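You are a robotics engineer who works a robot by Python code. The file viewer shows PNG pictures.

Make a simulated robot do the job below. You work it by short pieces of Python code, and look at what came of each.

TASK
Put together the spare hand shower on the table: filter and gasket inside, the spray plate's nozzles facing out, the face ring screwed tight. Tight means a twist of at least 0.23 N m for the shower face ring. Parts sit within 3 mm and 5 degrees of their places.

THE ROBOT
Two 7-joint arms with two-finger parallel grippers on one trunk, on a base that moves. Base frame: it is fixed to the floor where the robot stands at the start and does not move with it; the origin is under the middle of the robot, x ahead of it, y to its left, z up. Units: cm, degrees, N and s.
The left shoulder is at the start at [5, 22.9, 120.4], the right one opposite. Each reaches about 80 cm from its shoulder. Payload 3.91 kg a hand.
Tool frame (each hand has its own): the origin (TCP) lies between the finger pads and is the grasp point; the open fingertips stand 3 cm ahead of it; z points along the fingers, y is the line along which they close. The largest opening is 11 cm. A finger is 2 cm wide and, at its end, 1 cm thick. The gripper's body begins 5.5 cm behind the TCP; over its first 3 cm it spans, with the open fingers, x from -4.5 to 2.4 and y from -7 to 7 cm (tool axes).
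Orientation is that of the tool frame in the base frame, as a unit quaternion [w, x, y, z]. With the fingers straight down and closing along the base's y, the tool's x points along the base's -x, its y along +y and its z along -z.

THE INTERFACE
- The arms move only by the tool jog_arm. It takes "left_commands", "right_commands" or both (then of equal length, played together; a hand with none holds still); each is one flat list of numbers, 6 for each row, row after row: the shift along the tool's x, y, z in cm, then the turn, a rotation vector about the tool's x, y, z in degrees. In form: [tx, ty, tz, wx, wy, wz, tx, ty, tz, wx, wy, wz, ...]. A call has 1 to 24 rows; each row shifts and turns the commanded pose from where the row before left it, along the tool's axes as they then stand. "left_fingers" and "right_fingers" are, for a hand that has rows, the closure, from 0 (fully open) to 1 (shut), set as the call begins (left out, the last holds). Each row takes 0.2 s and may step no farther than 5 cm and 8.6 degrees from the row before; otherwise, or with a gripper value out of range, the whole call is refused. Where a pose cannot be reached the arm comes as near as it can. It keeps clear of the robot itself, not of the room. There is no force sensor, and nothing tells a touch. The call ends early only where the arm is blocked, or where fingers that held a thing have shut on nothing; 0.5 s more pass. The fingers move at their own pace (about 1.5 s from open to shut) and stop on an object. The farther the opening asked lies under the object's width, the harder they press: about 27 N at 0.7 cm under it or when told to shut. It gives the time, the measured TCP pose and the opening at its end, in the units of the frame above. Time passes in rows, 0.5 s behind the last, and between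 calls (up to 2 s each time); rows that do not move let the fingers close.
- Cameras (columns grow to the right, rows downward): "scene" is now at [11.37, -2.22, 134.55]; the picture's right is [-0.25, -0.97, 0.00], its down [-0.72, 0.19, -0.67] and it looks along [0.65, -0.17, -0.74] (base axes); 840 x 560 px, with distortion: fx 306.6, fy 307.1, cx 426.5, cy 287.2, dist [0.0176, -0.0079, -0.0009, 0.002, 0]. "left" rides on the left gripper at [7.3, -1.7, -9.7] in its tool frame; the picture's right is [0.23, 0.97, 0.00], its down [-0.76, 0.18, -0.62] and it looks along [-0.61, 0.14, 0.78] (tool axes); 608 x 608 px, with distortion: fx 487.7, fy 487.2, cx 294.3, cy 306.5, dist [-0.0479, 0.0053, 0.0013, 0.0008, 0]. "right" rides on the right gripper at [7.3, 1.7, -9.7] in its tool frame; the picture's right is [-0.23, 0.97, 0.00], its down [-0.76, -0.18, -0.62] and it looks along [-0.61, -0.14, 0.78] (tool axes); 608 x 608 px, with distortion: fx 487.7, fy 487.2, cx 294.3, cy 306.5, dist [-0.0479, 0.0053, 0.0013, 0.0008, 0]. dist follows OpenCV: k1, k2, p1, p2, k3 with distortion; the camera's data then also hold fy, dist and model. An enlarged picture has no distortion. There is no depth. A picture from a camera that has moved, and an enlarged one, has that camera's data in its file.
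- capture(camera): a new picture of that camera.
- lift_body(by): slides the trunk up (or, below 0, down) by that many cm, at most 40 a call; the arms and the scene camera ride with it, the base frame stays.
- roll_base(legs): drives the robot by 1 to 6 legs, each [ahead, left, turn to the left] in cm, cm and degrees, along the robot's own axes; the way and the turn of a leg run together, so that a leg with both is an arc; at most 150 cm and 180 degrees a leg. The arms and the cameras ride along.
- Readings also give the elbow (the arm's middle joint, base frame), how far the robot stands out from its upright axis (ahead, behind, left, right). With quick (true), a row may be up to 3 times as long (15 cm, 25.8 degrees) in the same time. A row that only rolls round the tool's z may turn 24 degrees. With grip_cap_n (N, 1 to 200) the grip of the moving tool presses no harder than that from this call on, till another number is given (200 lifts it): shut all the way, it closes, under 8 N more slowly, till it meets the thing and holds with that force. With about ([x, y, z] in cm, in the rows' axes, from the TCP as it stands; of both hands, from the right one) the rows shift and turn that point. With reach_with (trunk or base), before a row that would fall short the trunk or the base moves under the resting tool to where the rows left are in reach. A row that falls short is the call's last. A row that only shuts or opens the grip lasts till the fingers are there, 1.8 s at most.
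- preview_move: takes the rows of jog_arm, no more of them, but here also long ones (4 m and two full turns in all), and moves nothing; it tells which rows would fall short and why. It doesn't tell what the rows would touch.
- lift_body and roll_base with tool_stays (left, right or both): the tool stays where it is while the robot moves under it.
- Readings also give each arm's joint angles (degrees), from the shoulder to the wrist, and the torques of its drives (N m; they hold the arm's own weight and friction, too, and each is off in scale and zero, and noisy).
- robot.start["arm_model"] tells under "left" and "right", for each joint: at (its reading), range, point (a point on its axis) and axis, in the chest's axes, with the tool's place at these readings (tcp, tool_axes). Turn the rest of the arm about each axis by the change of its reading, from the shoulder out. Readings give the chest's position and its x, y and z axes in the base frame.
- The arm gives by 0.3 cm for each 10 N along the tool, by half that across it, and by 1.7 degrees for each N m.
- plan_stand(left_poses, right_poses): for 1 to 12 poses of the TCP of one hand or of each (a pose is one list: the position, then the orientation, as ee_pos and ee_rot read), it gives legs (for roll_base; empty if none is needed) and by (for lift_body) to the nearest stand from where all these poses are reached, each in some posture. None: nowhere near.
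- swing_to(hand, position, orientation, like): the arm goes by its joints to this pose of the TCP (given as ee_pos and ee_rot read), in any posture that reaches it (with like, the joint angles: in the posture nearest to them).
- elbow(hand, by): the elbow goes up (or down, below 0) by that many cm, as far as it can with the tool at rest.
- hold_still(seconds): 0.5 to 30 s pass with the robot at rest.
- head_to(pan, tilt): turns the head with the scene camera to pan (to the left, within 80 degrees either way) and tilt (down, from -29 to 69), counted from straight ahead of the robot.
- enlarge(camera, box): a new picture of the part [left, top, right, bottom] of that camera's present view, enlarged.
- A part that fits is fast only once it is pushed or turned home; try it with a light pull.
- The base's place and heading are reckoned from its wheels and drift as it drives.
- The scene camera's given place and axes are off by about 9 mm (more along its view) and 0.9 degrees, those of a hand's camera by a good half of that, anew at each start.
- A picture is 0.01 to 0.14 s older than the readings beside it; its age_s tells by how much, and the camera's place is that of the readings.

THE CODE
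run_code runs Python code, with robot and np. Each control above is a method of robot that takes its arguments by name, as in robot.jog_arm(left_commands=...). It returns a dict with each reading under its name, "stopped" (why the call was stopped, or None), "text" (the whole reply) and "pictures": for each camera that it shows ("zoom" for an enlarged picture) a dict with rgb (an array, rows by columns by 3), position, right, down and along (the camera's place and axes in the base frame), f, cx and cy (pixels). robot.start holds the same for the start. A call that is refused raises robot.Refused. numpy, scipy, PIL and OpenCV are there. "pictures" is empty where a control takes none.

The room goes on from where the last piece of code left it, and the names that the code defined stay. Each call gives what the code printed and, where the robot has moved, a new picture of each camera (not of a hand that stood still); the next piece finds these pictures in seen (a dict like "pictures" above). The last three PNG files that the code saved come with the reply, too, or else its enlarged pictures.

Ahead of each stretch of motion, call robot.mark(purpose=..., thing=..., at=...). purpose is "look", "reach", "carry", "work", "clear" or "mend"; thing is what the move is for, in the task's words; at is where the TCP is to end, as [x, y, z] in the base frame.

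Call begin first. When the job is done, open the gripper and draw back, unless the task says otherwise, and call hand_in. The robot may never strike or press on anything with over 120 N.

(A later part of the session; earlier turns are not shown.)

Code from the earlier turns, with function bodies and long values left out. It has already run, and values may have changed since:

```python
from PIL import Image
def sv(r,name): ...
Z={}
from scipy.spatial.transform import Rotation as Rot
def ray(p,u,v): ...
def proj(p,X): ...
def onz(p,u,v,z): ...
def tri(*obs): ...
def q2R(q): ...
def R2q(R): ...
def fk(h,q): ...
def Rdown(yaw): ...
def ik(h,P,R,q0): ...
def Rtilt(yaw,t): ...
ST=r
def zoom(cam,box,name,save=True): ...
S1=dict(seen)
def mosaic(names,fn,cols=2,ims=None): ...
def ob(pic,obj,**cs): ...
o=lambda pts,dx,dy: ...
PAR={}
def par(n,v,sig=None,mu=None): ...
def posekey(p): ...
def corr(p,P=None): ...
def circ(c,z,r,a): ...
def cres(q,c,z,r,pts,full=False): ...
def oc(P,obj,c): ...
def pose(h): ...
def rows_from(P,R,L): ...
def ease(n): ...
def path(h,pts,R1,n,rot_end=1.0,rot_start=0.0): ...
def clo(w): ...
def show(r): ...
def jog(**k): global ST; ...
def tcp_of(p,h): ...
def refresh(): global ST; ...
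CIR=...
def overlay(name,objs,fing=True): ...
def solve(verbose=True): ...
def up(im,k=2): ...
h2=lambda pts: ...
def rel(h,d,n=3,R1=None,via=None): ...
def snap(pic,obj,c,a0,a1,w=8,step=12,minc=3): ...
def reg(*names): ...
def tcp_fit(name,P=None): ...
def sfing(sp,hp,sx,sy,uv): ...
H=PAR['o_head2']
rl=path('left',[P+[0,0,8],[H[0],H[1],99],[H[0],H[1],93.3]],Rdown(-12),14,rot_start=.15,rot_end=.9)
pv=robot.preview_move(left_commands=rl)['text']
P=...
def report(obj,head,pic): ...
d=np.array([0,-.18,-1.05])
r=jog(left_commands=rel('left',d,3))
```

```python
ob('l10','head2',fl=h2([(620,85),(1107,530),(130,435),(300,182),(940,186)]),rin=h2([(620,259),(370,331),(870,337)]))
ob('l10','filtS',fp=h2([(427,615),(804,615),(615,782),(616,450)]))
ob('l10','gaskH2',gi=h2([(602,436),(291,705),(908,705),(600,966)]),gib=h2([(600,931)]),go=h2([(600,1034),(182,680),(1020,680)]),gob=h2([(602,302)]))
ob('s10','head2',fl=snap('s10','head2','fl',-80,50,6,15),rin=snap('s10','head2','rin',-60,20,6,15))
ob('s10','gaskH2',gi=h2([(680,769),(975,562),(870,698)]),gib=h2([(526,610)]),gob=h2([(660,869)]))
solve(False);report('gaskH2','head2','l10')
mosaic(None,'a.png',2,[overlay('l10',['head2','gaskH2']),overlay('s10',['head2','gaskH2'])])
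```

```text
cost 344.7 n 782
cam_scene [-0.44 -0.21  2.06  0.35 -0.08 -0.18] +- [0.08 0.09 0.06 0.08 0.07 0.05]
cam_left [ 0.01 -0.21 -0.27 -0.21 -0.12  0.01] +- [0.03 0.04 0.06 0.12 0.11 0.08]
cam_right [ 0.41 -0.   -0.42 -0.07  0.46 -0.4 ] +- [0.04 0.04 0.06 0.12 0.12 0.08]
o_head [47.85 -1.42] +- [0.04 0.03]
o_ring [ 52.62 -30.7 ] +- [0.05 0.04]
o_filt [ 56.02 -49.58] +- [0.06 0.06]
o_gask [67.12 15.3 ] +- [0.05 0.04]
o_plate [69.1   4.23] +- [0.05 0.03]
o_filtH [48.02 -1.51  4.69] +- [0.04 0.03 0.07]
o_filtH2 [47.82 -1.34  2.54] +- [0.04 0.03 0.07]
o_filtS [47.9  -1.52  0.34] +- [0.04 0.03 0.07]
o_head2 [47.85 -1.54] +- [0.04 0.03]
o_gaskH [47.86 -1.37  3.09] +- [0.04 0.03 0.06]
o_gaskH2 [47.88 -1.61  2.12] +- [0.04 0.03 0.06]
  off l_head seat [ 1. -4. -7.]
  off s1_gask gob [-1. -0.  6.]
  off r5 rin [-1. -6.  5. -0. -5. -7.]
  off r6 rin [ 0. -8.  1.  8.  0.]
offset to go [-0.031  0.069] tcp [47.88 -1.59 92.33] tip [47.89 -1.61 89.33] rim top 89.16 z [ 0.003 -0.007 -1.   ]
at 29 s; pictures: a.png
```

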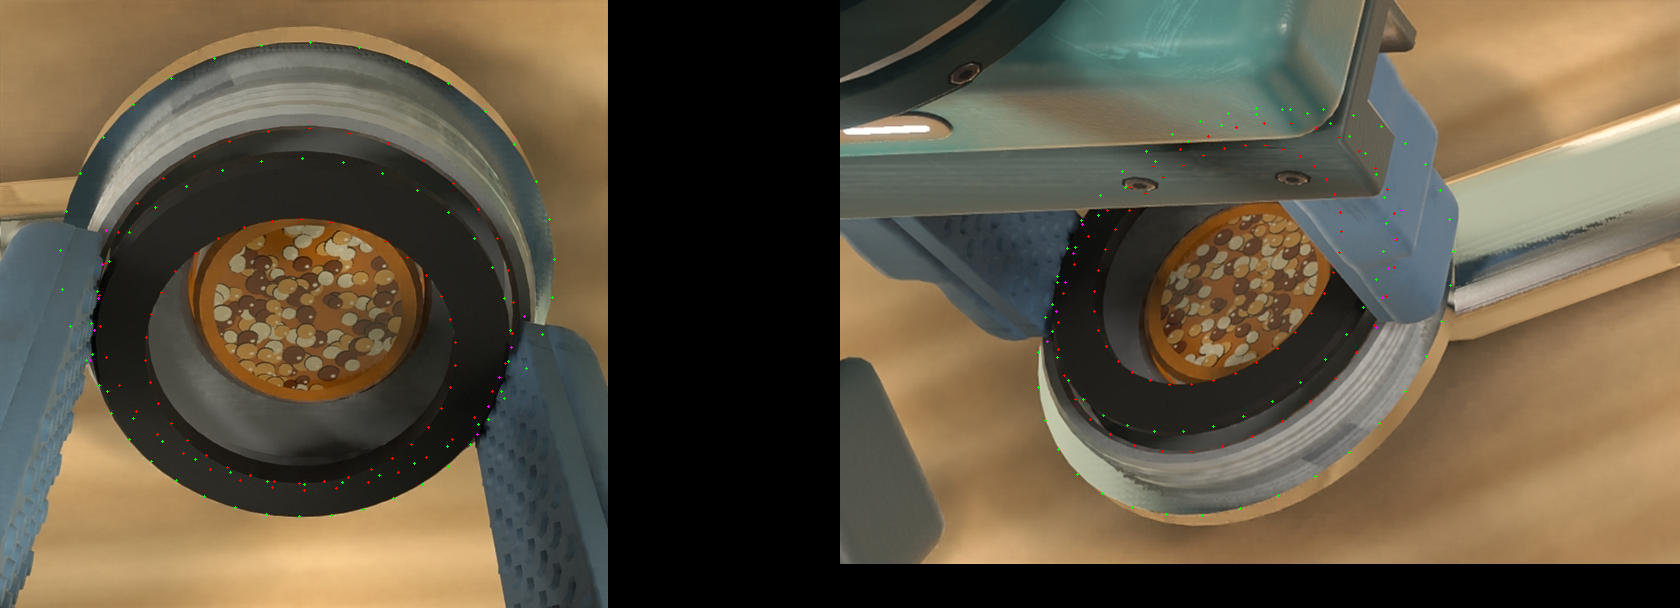

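```python
r=jog(left_commands=rel('left',[-.03,.06,.1],1))
robot.mark(purpose='clear',thing='gasket',at=list(pose('left')[0]))
r=jog(left_commands=[0]*6,left_fingers=clo(5.9))
zoom('left',[160,100,420,360],'l11',0);zoom('scene',[240,380,342,448],'s11',0);reg('l11','s11')
par('o_gaskS',[*PAR['o_head2'],PAR['c_seat'][0]-PAR['c_gib'][0]],[1,1,1]);CIR['gaskS']=['gi','gib']
gam=lambda im:(255*(im/255.)**.6).astype(np.uint8)
Image.fromarray(up(gam(Z['l11']['rgb']))).save('a.png');Image.fromarray(up(gam(overlay('s11',['head2','gaskS'])))).save('b.png')
```

```text
t 29.5 stopped None
  left [47.85, -1.57, 92.31] yaw -12.2 z [ 0.002 -0.002 -1.   ] w 5.34 q [80.6, 42.0, -98.9, 125.9, -104.8, 81.8, -106.6] tq [14.81, 0.91, 3.4, 2.53, 0.29, -0.23, 0.02]
  right [50.04, -45.91, 101.02] yaw -84.6 z [-0.053  0.637 -0.769] w 3.89 q [66.1, 87.3, -74.0, 110.9, -54.6, 72.5, -80.3] tq [6.49, 3.96, 5.81, 0.48, 0.62, -0.15, 0.04]
t 30.1 stopped None
  left [47.84, -1.56, 92.31] yaw -12.2 z [ 0.002 -0.002 -1.   ] w 5.92 q [80.6, 42.0, -98.9, 126.0, -104.8, 81.8, -106.6] tq [14.34, 0.08, 3.35, 1.96, 0.07, -0.15, 0.04]
  right [50.04, -45.91, 101.03] yaw -84.6 z [-0.053  0.637 -0.769] w 3.89 q [66.1, 87.3, -74.0, 110.9, -54.6, 72.5, -80.3] tq [6.75, 4.48, 5.94, 0.68, 0.63, -0.22, -0.01]
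at 30 s; pictures: scene, left, a.png, b.png
```

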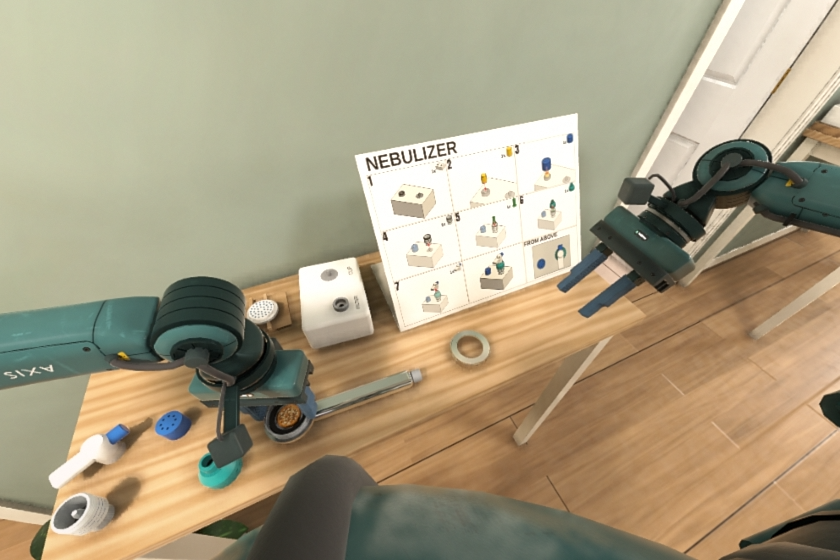

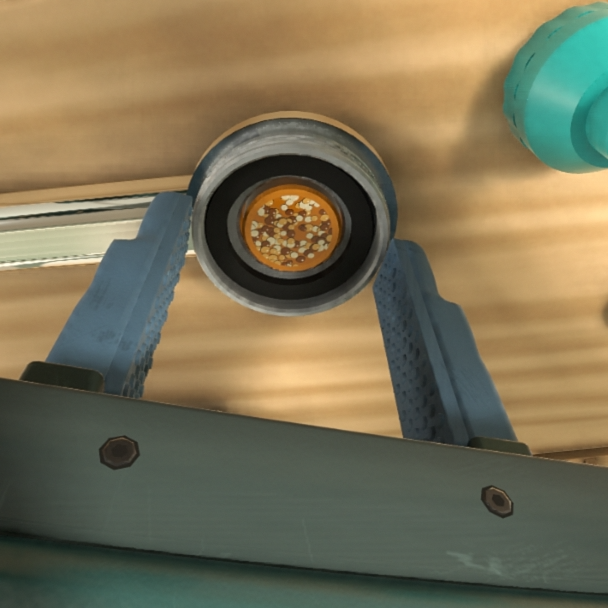

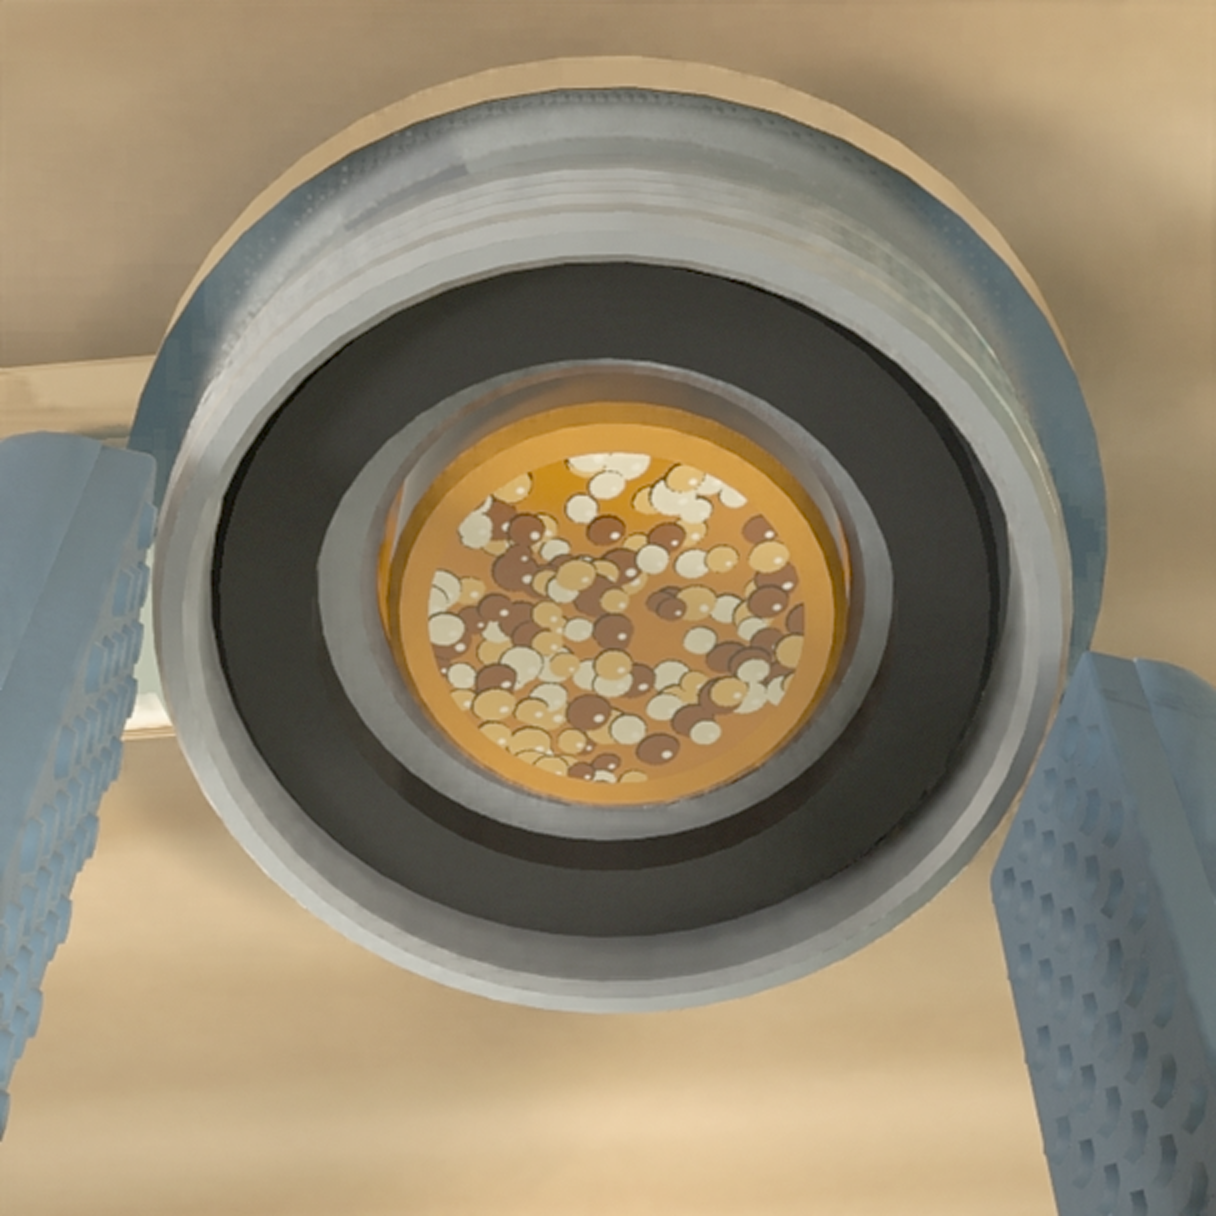

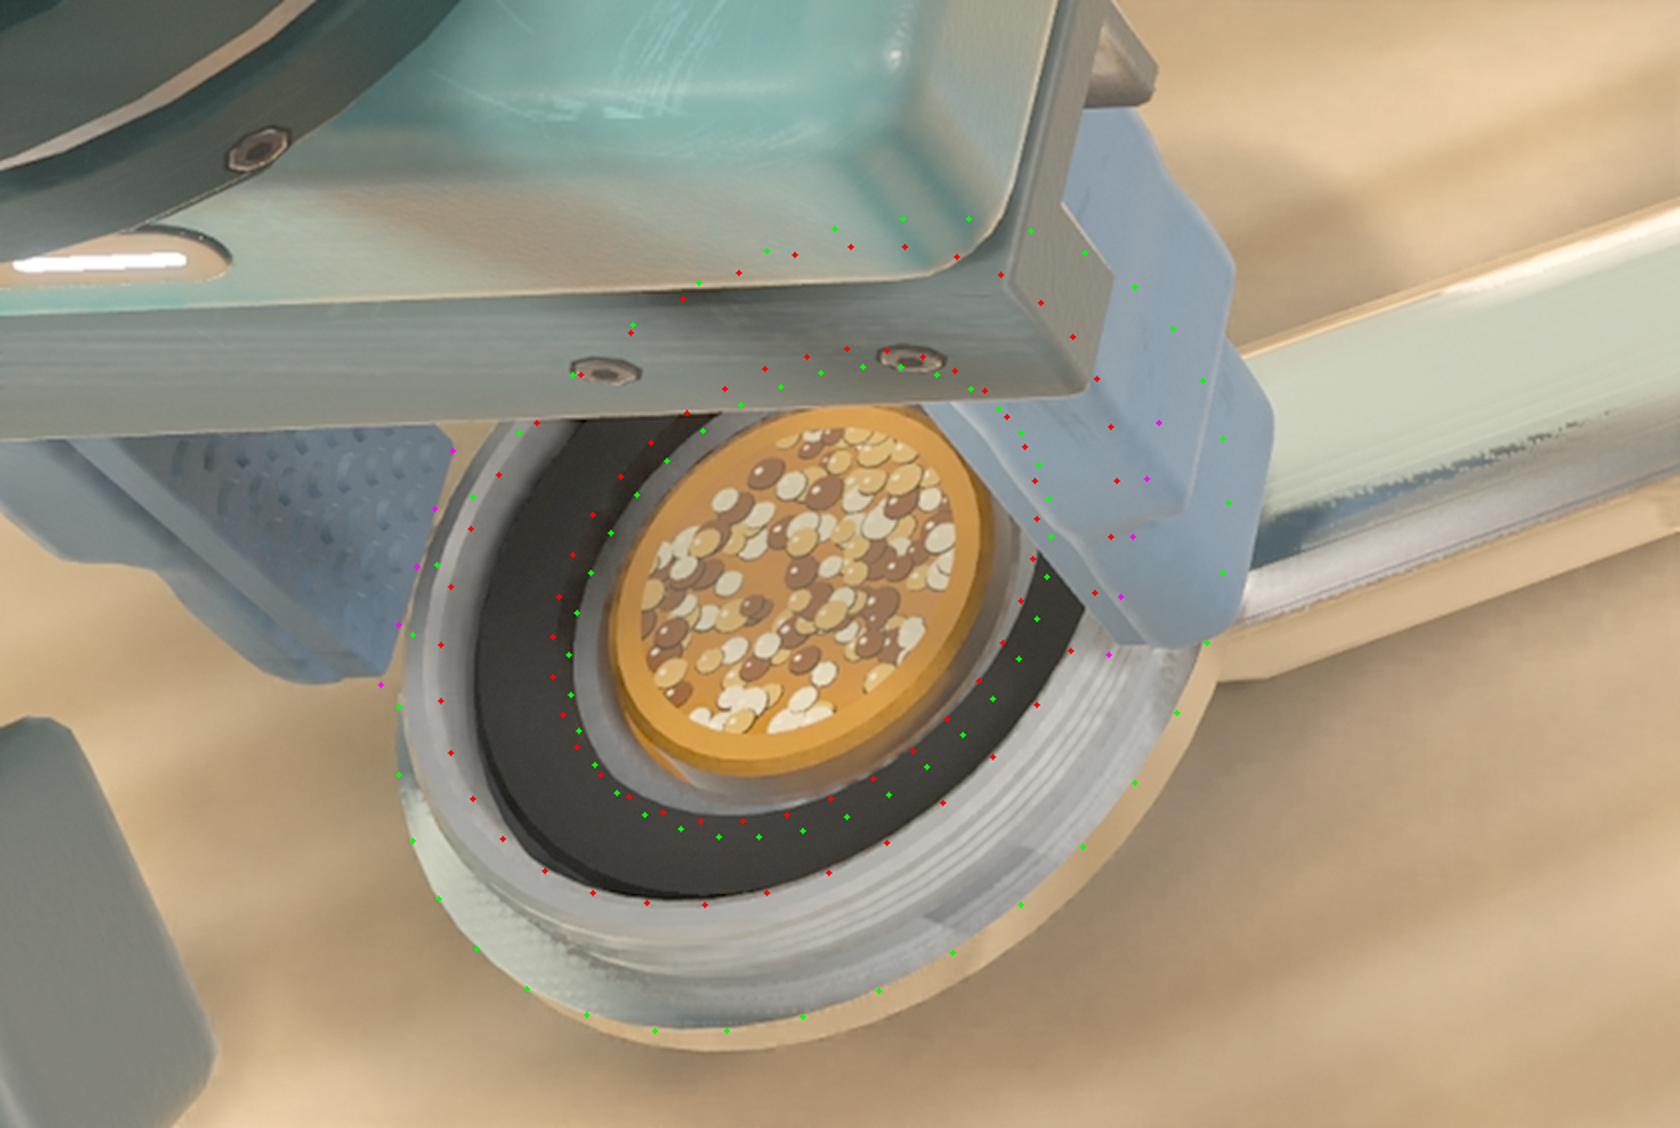

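```python
def C(p,cam,stand=1):
    q=dict(p);q['cam']=cam;q['stand']=stand;return corr(q)
sl,ss=C(S1['left'],'left'),C(S1['scene'],'scene')
print('box back corner',tri((sl,226,226),(ss,301,270)))
print('box port',tri((sl,133,47),(ss,341,303)),'stud',tri((sl,150,183),(ss,329,271)))
print('box edge',onz(sl,250,10,93),onz(sl,240,130,93))
PL=PAR['o_plate'];P,R=pose('left')
rl=path('left',[P+[0,0,7],[PL[0],PL[1]+.5,99.5],[PL[0],PL[1],95],[PL[0],PL[1],90.55]],Rdown(10),14,rot_start=.15,rot_end=.8)
print(robot.preview_move(left_commands=rl)['text'])
def trace(h,rows):
    P,R=pose(h);L=[]
    for a in np.reshape(rows,(-1,6)):
        P=P+R@a[:3];R=R@Rot.from_rotvec(np.radians(a[3:])).as_matrix();L.append(P)
    return np.array(L).round(1)
print(trace('left',rl))
```

```text
box back corner (array([73.44, -3.88, 92.4 ]), [0.04, 0.04])
box port (array([ 62.32, -10.78,  93.63]), [0.06, 0.06]) stud (array([70.51, -9.26, 93.69]), [0.03, 0.03])
box edge [59.06977665 -4.54137349 93.        ] [65.90839167 -3.97119985 93.        ]
every row is in reach
[[47.8 -1.6 93.5]
 [47.9 -1.5 95.3]
 [48.7 -1.3 97.3]
 [50.9 -0.7 98.6]
 [53.6  0.2 99.1]
 [56.6  1.  99.4]
 [59.7  2.  99.4]
 [62.8  2.9 99.3]
 [65.8  3.7 99. ]
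 [68.5  4.4 98.2]
 [69.1  4.3 95.8]
 [69.1  4.2 93.5]
 [69.1  4.2 91.7]
 [69.1  4.2 90.6]]
at 30 s; pictures: scene
```

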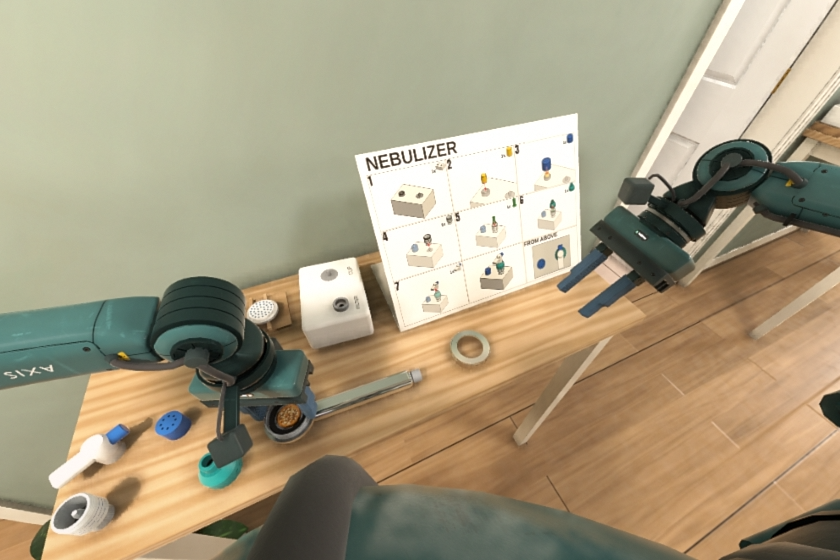

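```python
robot.mark(purpose='reach',thing='spray plate',at=[PL[0],PL[1],90.55])
r=jog(left_commands=rl,left_fingers=clo(7.0))
zoom('left',[130,100,440,410],'l12',0);zoom('scene',[210,270,315,340],'s12',0);zoom('scene',[245,388,335,448],'s12_head',0);reg('l12','s12')
Image.fromarray(up(overlay('l12',['plate']))).save('a.png');Image.fromarray(up(overlay('s12',['plate']))).save('b.png');Image.fromarray(gam(overlay('s12_head',['head2','gaskS']))).save('c.png')
```

```text
t 33.5 stopped None
  left [68.99, 4.32, 90.27] yaw 10.0 z [-0.002  0.002 -1.   ] w 7.06 q [80.7, 31.6, -95.4, 74.5, -94.9, 78.1, -126.2] tq [20.63, 0.78, 3.92, 0.87, 0.05, -0.04, 0.06]
  right [50.05, -45.88, 101.09] yaw -84.6 z [-0.053  0.637 -0.769] w 3.89 q [66.1, 87.3, -74.0, 110.9, -54.6, 72.5, -80.3] tq [6.5, 4.64, 5.94, 0.69, 0.63, -0.27, -0.05]
at 33 s; pictures: scene, left, a.png, b.png, c.png
```

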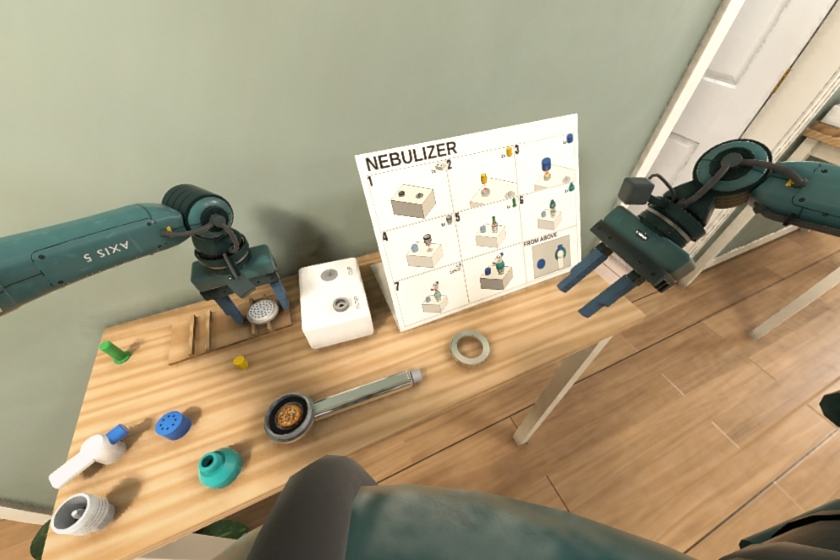

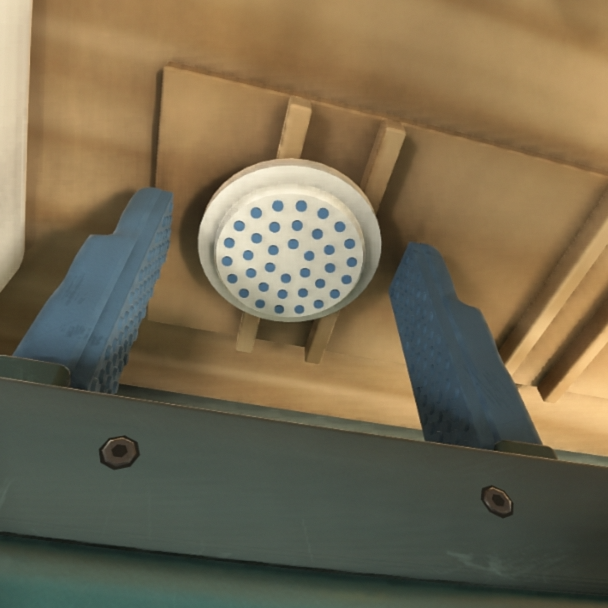

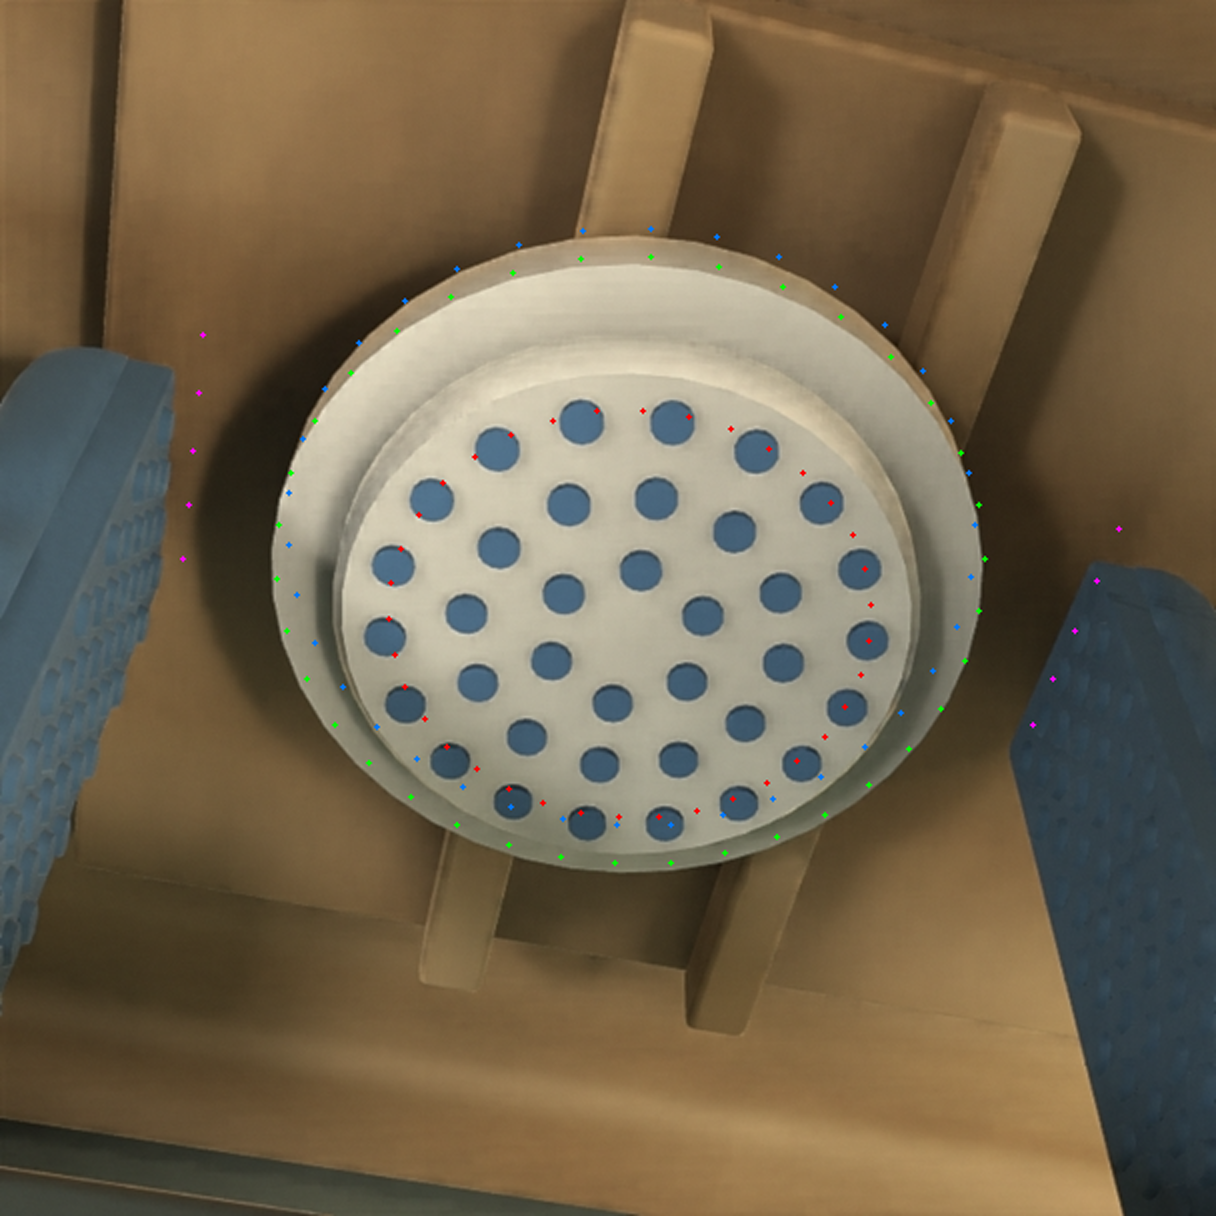

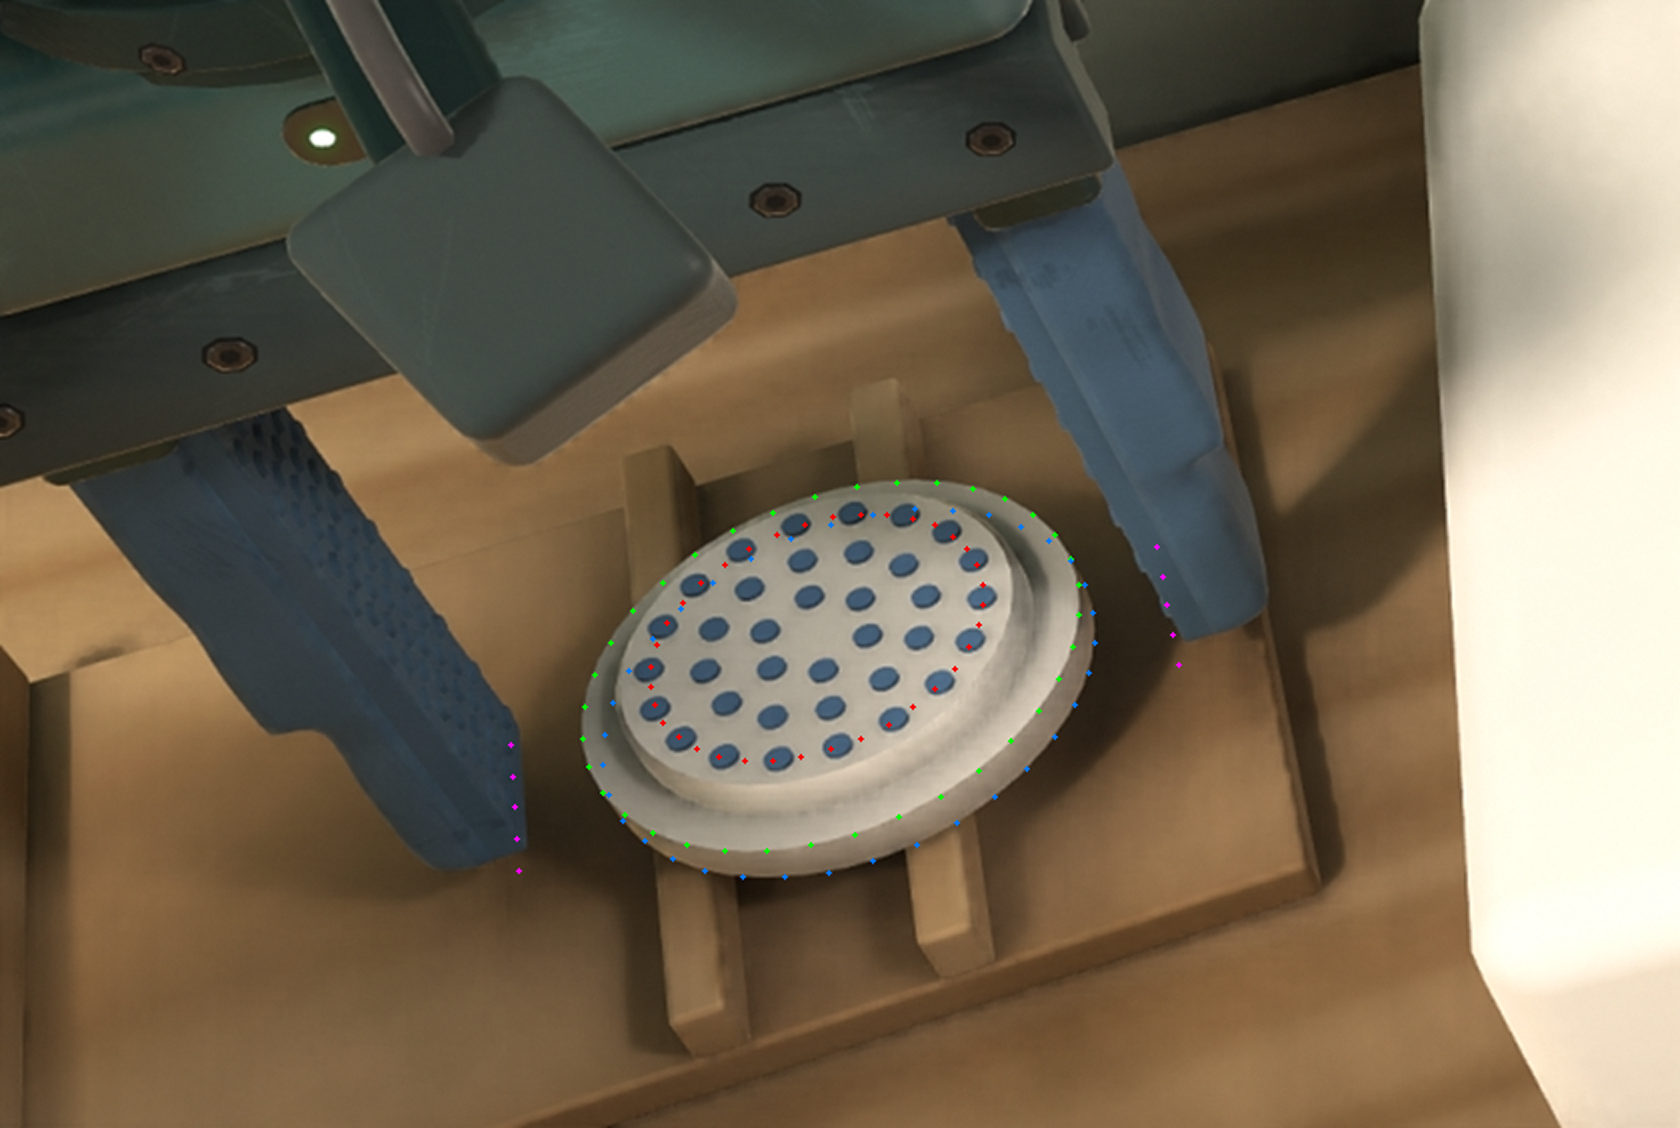

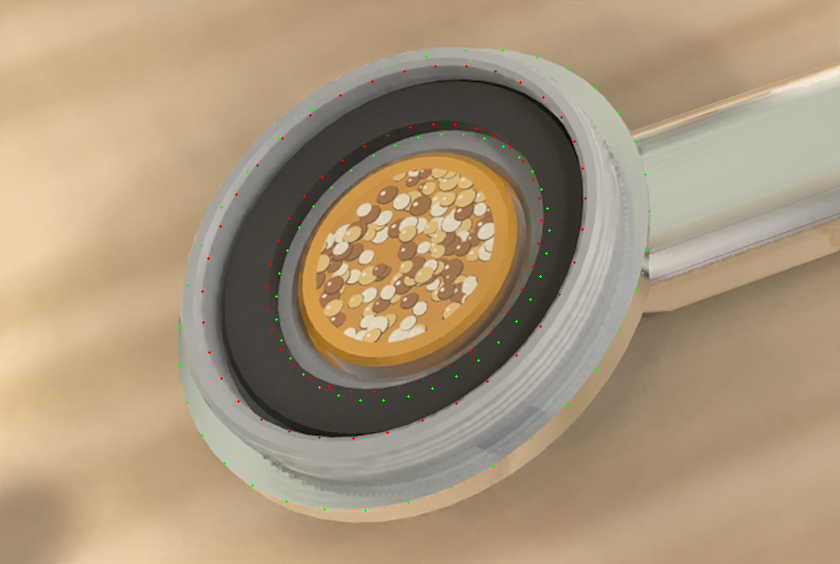

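```python
ob('l12','plate',pn=h2([(581,422),(672,423),(821,503),(867,641),(802,764),(665,824),(513,802),(405,705),(393,566),(497,449)]),po=h2([(272,565),(982,568),(628,264),(626,871)]),pb=h2([(628,236)]))
ob('s12','plate',pn=h2([(852,513),(973,559),(939,681),(778,758),(654,708),(694,585)]),po=h2([(582,725),(910,479),(745,851)]))
for sx,sy,uv in((1,1,(528,847)),(-1,1,(520,720)),(1,-1,(1183,641))): sfing('s12','l12',sx,sy,h2([uv])[0])
ob('l11','head2',fl=h2([(620,88),(1108,530),(130,435)]),rin=h2([(620,262),(612,980),(181,600),(1041,620)]),rout=h2([(612,1013),(350,940),(880,934)]))
ob('l11','gaskS',gi=h2([(607,359),(605,870),(893,610)]),gib=h2([(605,840),(318,590)]))
solve(False);T,R=tcp_fit('l12');print('tcp',T,tcp_of(Z['l12'],'left')[0],'tip',T+R@[0,0,3],PAR['c_po'],PAR['c_pb'],'gasket above seat',PAR['o_gaskS'][2]+PAR['c_gib'][0]-PAR['c_seat'][0])
```

```text
cost 372.2 n 854
cam_scene [-0.42 -0.21  2.07  0.37 -0.1  -0.18] +- [0.07 0.08 0.06 0.08 0.07 0.05]
cam_left [ 0.02 -0.22 -0.26 -0.25 -0.13 -0.01] +- [0.03 0.04 0.05 0.11 0.11 0.08]
cam_right [ 0.4  -0.01 -0.41 -0.09  0.46 -0.4 ] +- [0.04 0.04 0.06 0.12 0.12 0.08]
o_head [47.86 -1.43] +- [0.03 0.03]
o_ring [ 52.63 -30.71] +- [0.05 0.04]
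o_filt [ 56.04 -49.59] +- [0.06 0.06]
o_gask [67.13 15.29] +- [0.05 0.04]
o_plate [69.11  4.22] +- [0.05 0.03]
o_filtH [48.03 -1.52  4.68] +- [0.04 0.03 0.07]
o_filtH2 [47.83 -1.35  2.54] +- [0.04 0.03 0.07]
o_filtS [47.91 -1.54  0.34] +- [0.04 0.03 0.07]
o_head2 [47.86 -1.56] +- [0.04 0.03]
o_gaskH [47.87 -1.38  3.08] +- [0.04 0.03 0.06]
o_gaskH2 [47.89 -1.63  2.11] +- [0.04 0.03 0.06]
o_gaskS [47.92 -1.62  0.91] +- [0.06 0.04 0.09]
  off l_head seat [ 1. -4. -7.]
  off s1_gask gob [-1. -0.  6.]
  off r5 rin [-1. -6.  5. -0. -5. -6.]
  off r6 rin [ 0. -7.  1.  8.  0.]
  off l11 rin [ 1.  2. -7. -7.]
tcp [69.17677408  4.21734421 90.41992199] [69.20473901  4.22042655 90.47035206] tip [69.17883001  4.20712233 87.41994011] [87.93667423  2.70040887] [87.42531306  2.69592389] gasket above seat -0.05219678336234779
at 33 s; pictures: none, as the robot has not moved
```

```python
def setpose(h,T,R):
    global ST
    ST=dict(ST);ST[h+'_ee_pos']=list(T);ST[h+'_ee_rot']=R2q(R)
r=jog(left_commands=[0]*6,left_fingers=1.0,grip_cap_n=8)
setpose('left',*tcp_fit('l12'))
H=PAR['o_head2'];P,R=pose('left')
rl=path('left',[P+[0,0,8.5],[H[0],H[1],99.5],[H[0]+.05,H[1],93.3]],Rdown(-12),14,rot_start=.15,rot_end=.9)
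pv=robot.preview_move(left_commands=rl)['text'];print(pv)
if 5.0<r['left_width']<5.6 and 'every row is in reach' in pv:
    robot.mark(purpose='carry',thing='spray plate',at=[H[0],H[1],92.3])
    r=jog(left_commands=rl)
```

```text
t 35.0 stopped None
  left [68.97, 4.35, 90.24] yaw 10.0 z [-0.002  0.002 -1.   ] w 5.34 q [80.7, 31.6, -95.4, 74.5, -94.9, 78.1, -126.2] tq [20.73, 0.17, 3.89, 0.62, 0.11, -0.13, 0.05]
  right [50.05, -45.88, 101.07] yaw -84.6 z [-0.053  0.637 -0.769] w 3.89 q [66.0, 87.3, -74.0, 110.9, -54.6, 72.5, -80.3] tq [6.55, 3.95, 5.63, 0.41, 0.55, -0.21, 0.0]
every row is in reach
t 38.3 stopped None
  left [47.8, -1.5, 93.42] yaw -12.3 z [-0.005  0.007 -1.   ] w 5.29 q [82.0, 41.7, -98.4, 126.1, -102.6, 82.8, -106.6] tq [14.08, 0.53, 3.43, 2.05, -0.01, -0.16, 0.09]
  right [50.05, -45.88, 101.07] yaw -84.6 z [-0.053  0.637 -0.769] w 3.89 q [66.0, 87.3, -74.0, 110.9, -54.6, 72.5, -80.3] tq [6.26, 4.34, 5.7, 0.55, 0.58, -0.2, -0.02]
at 38 s; pictures: scene, left
```

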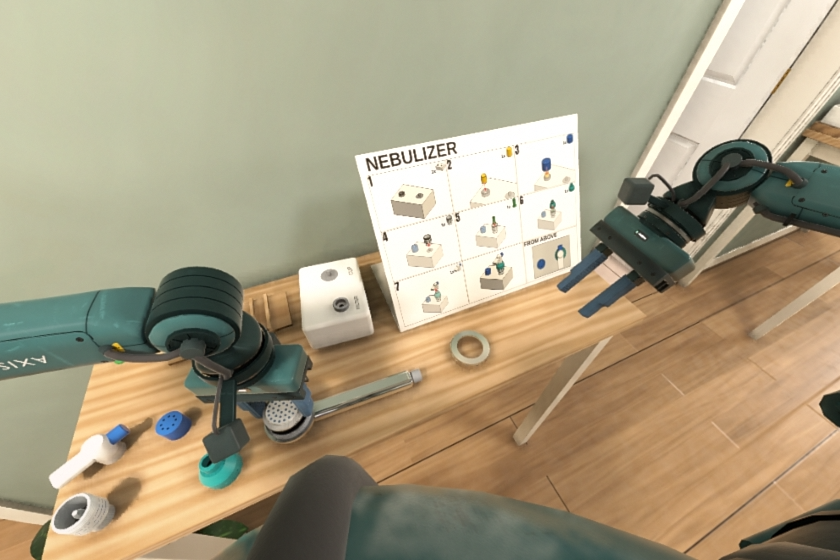

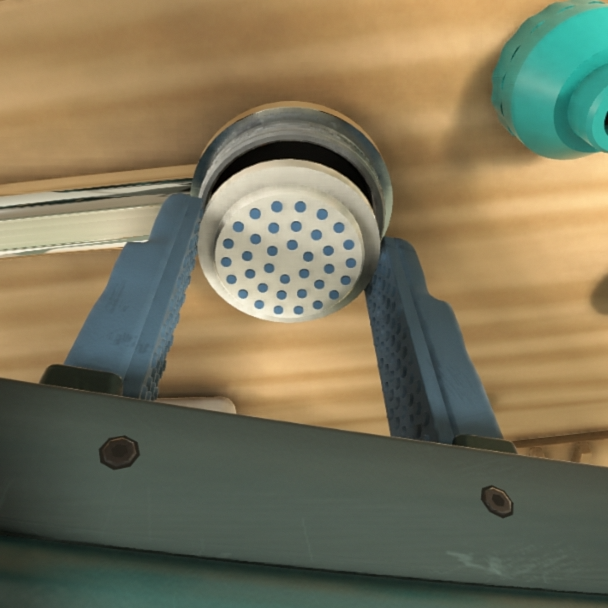

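```python
refresh()
zoom('left',[160,100,420,360],'l13',0);zoom('scene',[240,380,342,448],'s13',0);reg('l13','s13')
P,R=pose('left');par('o_plateH',[P[0]-.07,P[1],P[2]-90.42]);CIR['plateH']=CIR['plate']
Image.fromarray(up(overlay('l13',['head2','plateH']))).save('a.png');Image.fromarray(up(overlay('s13',['head2','plateH']))).save('b.png')
```

```text
at 38 s; pictures: a.png, b.png
```

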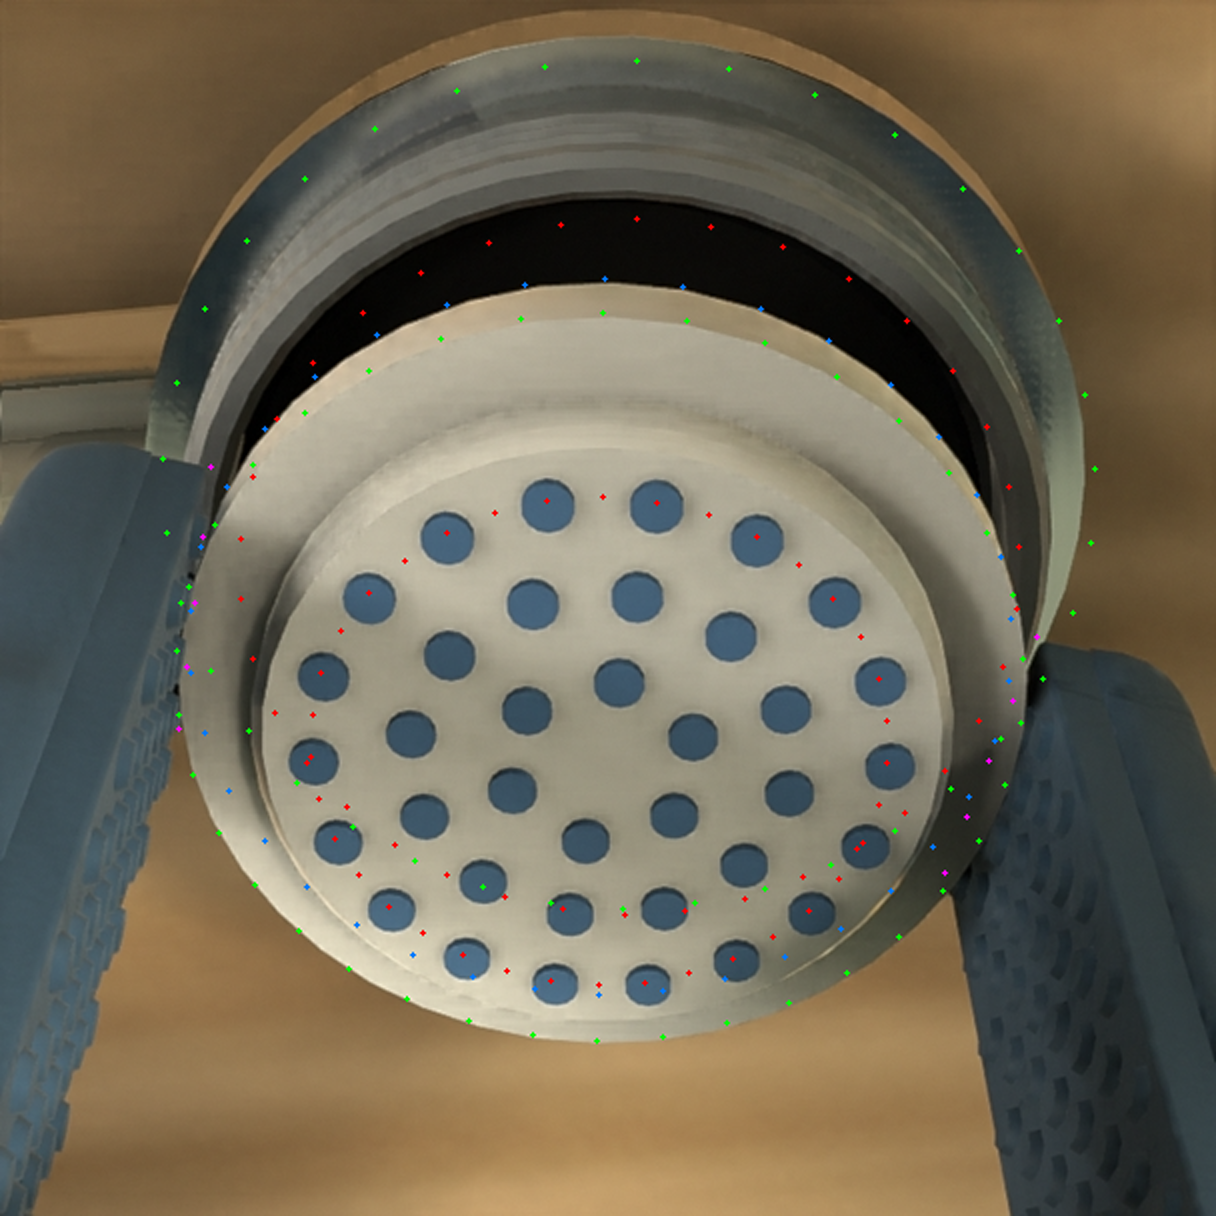

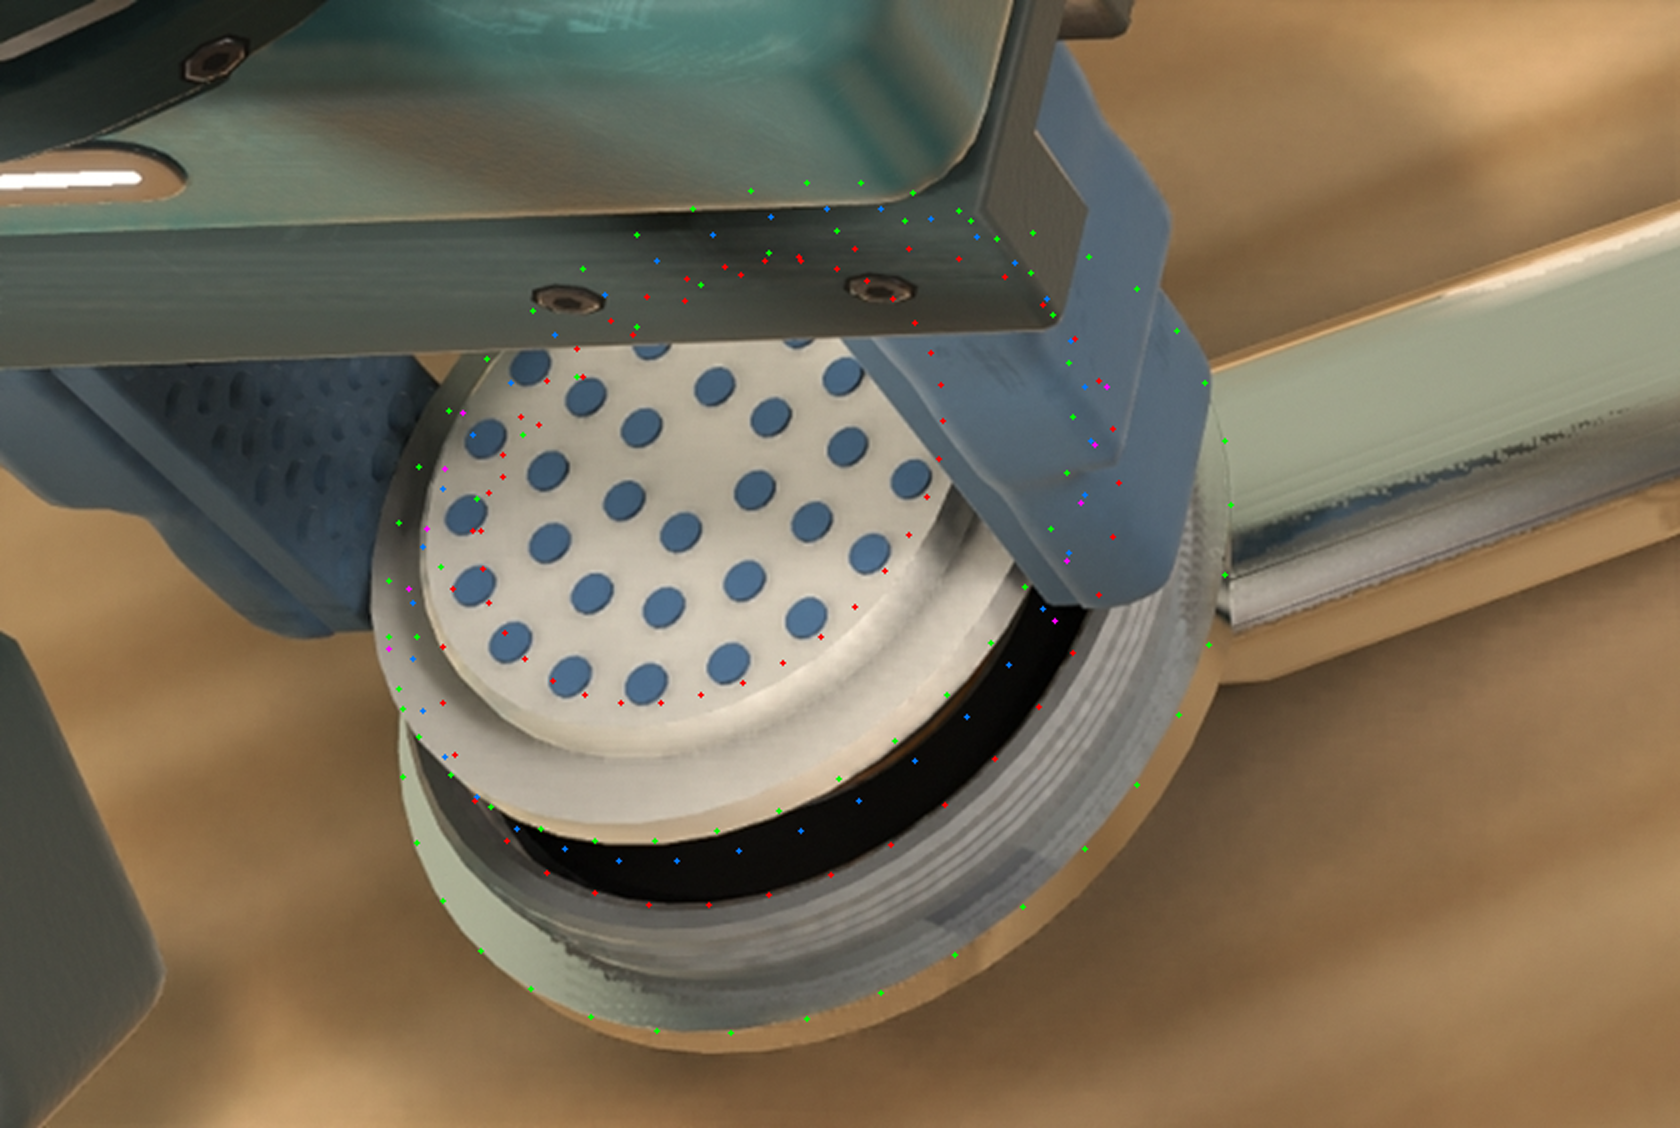

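```python
PLH=dict(pn=h2([(547,505),(656,506),(834,602),(889,766),(811,913),(648,985),(466,958),(338,842),(323,676),(447,538)]),po=h2([(180,675),(1027,680),(603,318),(600,1043)]),pb=h2([(603,283)]))
ob('l13','plateH',**PLH)
ob('l13','head2',fl=h2([(615,36),(145,440),(1085,460)]),rin=h2([(615,199),(380,267),(860,273)]))
ob('s13','plateH',pn=h2([(485,439),(465,514),(474,585),(510,642),(570,676),(646,683),(728,663),(806,618),(869,553),(910,479)]))
ob('s13','head2',fl=snap('s13','head2','fl',-80,50,6,15),rin=snap('s13','head2','rin',-60,20,6,15))
solve(False);report('plateH','head2','l13')
d=np.r_[PAR['o_head2']-PAR['o_plateH'][:2],92.4-tcp_fit('l13')[0][2]];print(d)
if np.linalg.norm(d[:2])<.3 and -1.4<d[2]<-.6:
    r=jog(left_commands=rel('left',d,4))
```

```text
cost 389.2 n 912
cam_scene [-0.4  -0.19  2.07  0.38 -0.11 -0.18] +- [0.07 0.08 0.06 0.08 0.07 0.05]
cam_left [ 0.02 -0.22 -0.25 -0.26 -0.13 -0.01] +- [0.03 0.04 0.05 0.11 0.11 0.08]
cam_right [ 0.4  -0.01 -0.41 -0.09  0.47 -0.41] +- [0.04 0.04 0.06 0.12 0.12 0.08]
o_head [47.85 -1.44] +- [0.03 0.03]
o_ring [ 52.63 -30.71] +- [0.05 0.04]
o_filt [ 56.03 -49.59] +- [0.06 0.06]
o_gask [67.12 15.29] +- [0.05 0.04]
o_plate [69.11  4.22] +- [0.05 0.03]
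o_filtH [48.02 -1.53  4.68] +- [0.04 0.03 0.07]
o_filtH2 [47.82 -1.36  2.53] +- [0.04 0.03 0.07]
o_filtS [47.9  -1.55  0.34] +- [0.04 0.03 0.07]
o_head2 [47.85 -1.57] +- [0.03 0.03]
o_gaskH [47.86 -1.39  3.08] +- [0.04 0.03 0.05]
o_gaskH2 [47.88 -1.64  2.11] +- [0.04 0.03 0.06]
o_gaskS [47.91 -1.64  0.91] +- [0.06 0.03 0.09]
o_plateH [47.82 -1.65  3.  ] +- [0.04 0.03 0.06]
  off l_head seat [ 1. -4. -7.]
  off s1_gask gob [-1. -0.  6.]
  off r5 rin [-1. -6.  5. -0. -5. -6.]
  off r6 rin [ 0. -8.  1.  8.  0.]
  off l11 rin [ 1.  2. -7. -7.]
offset to go [0.029 0.08 ] tcp [47.87 -1.67 93.4 ] tip [47.85 -1.66 90.4 ] rim top 89.16 z [-0.006  0.003 -1.   ]
[ 0.0291906   0.08046268 -1.00339793]
t 39.4 stopped None
  left [47.81, -1.41, 92.27] yaw -12.3 z [-0.005  0.007 -1.   ] w 5.29 q [80.9, 41.8, -99.2, 125.6, -104.3, 82.0, -106.8] tq [14.18, 0.78, 3.4, 1.85, 0.06, -0.18, 0.08]
  right [50.05, -45.87, 101.07] yaw -84.6 z [-0.053  0.637 -0.769] w 3.89 q [66.0, 87.3, -74.0, 110.9, -54.6, 72.5, -80.3] tq [6.25, 4.38, 5.81, 0.57, 0.63, -0.16, 0.0]
at 39 s; pictures: scene, left
```

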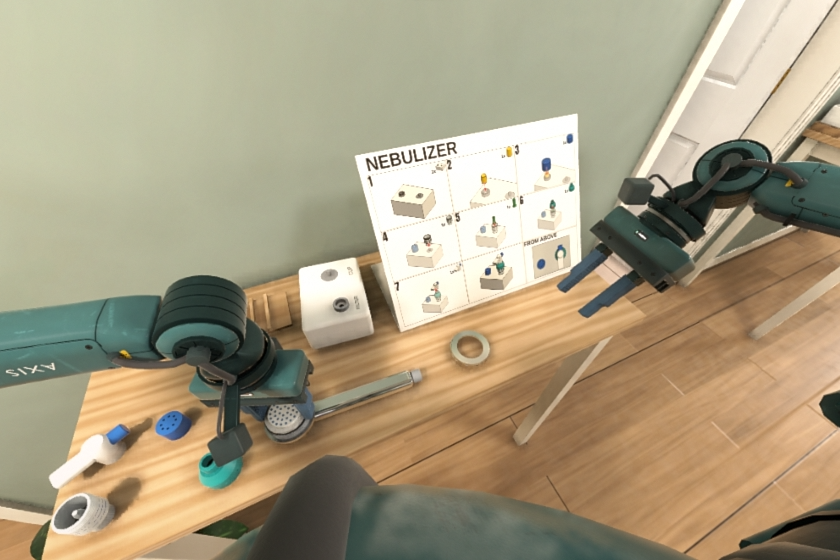

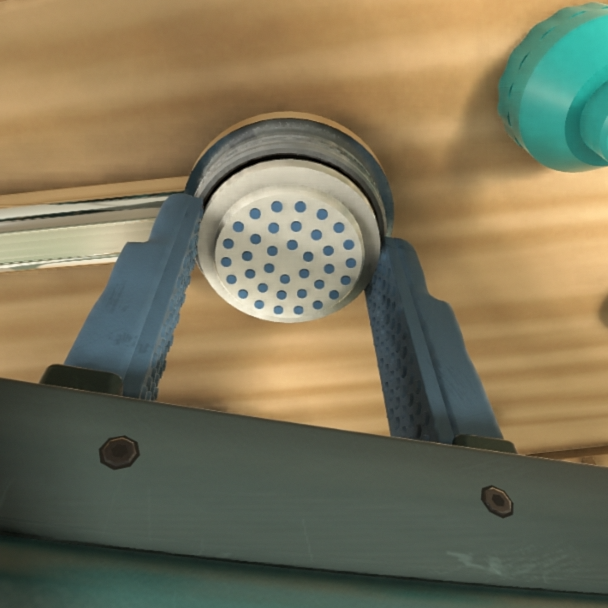

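```python
refresh()
zoom('left',[160,100,420,360],'l14',0);zoom('scene',[240,380,342,448],'s14',0);reg('l14','s14')
par('o_plateH2',PAR['o_plateH']+d);CIR['plateH2']=CIR['plate']
Image.fromarray(up(overlay('l14',['head2','plateH2']))).save('a.png');Image.fromarray(up(overlay('s14',['head2','plateH2']))).save('b.png')
```

```text
at 39 s; pictures: a.png, b.png
```

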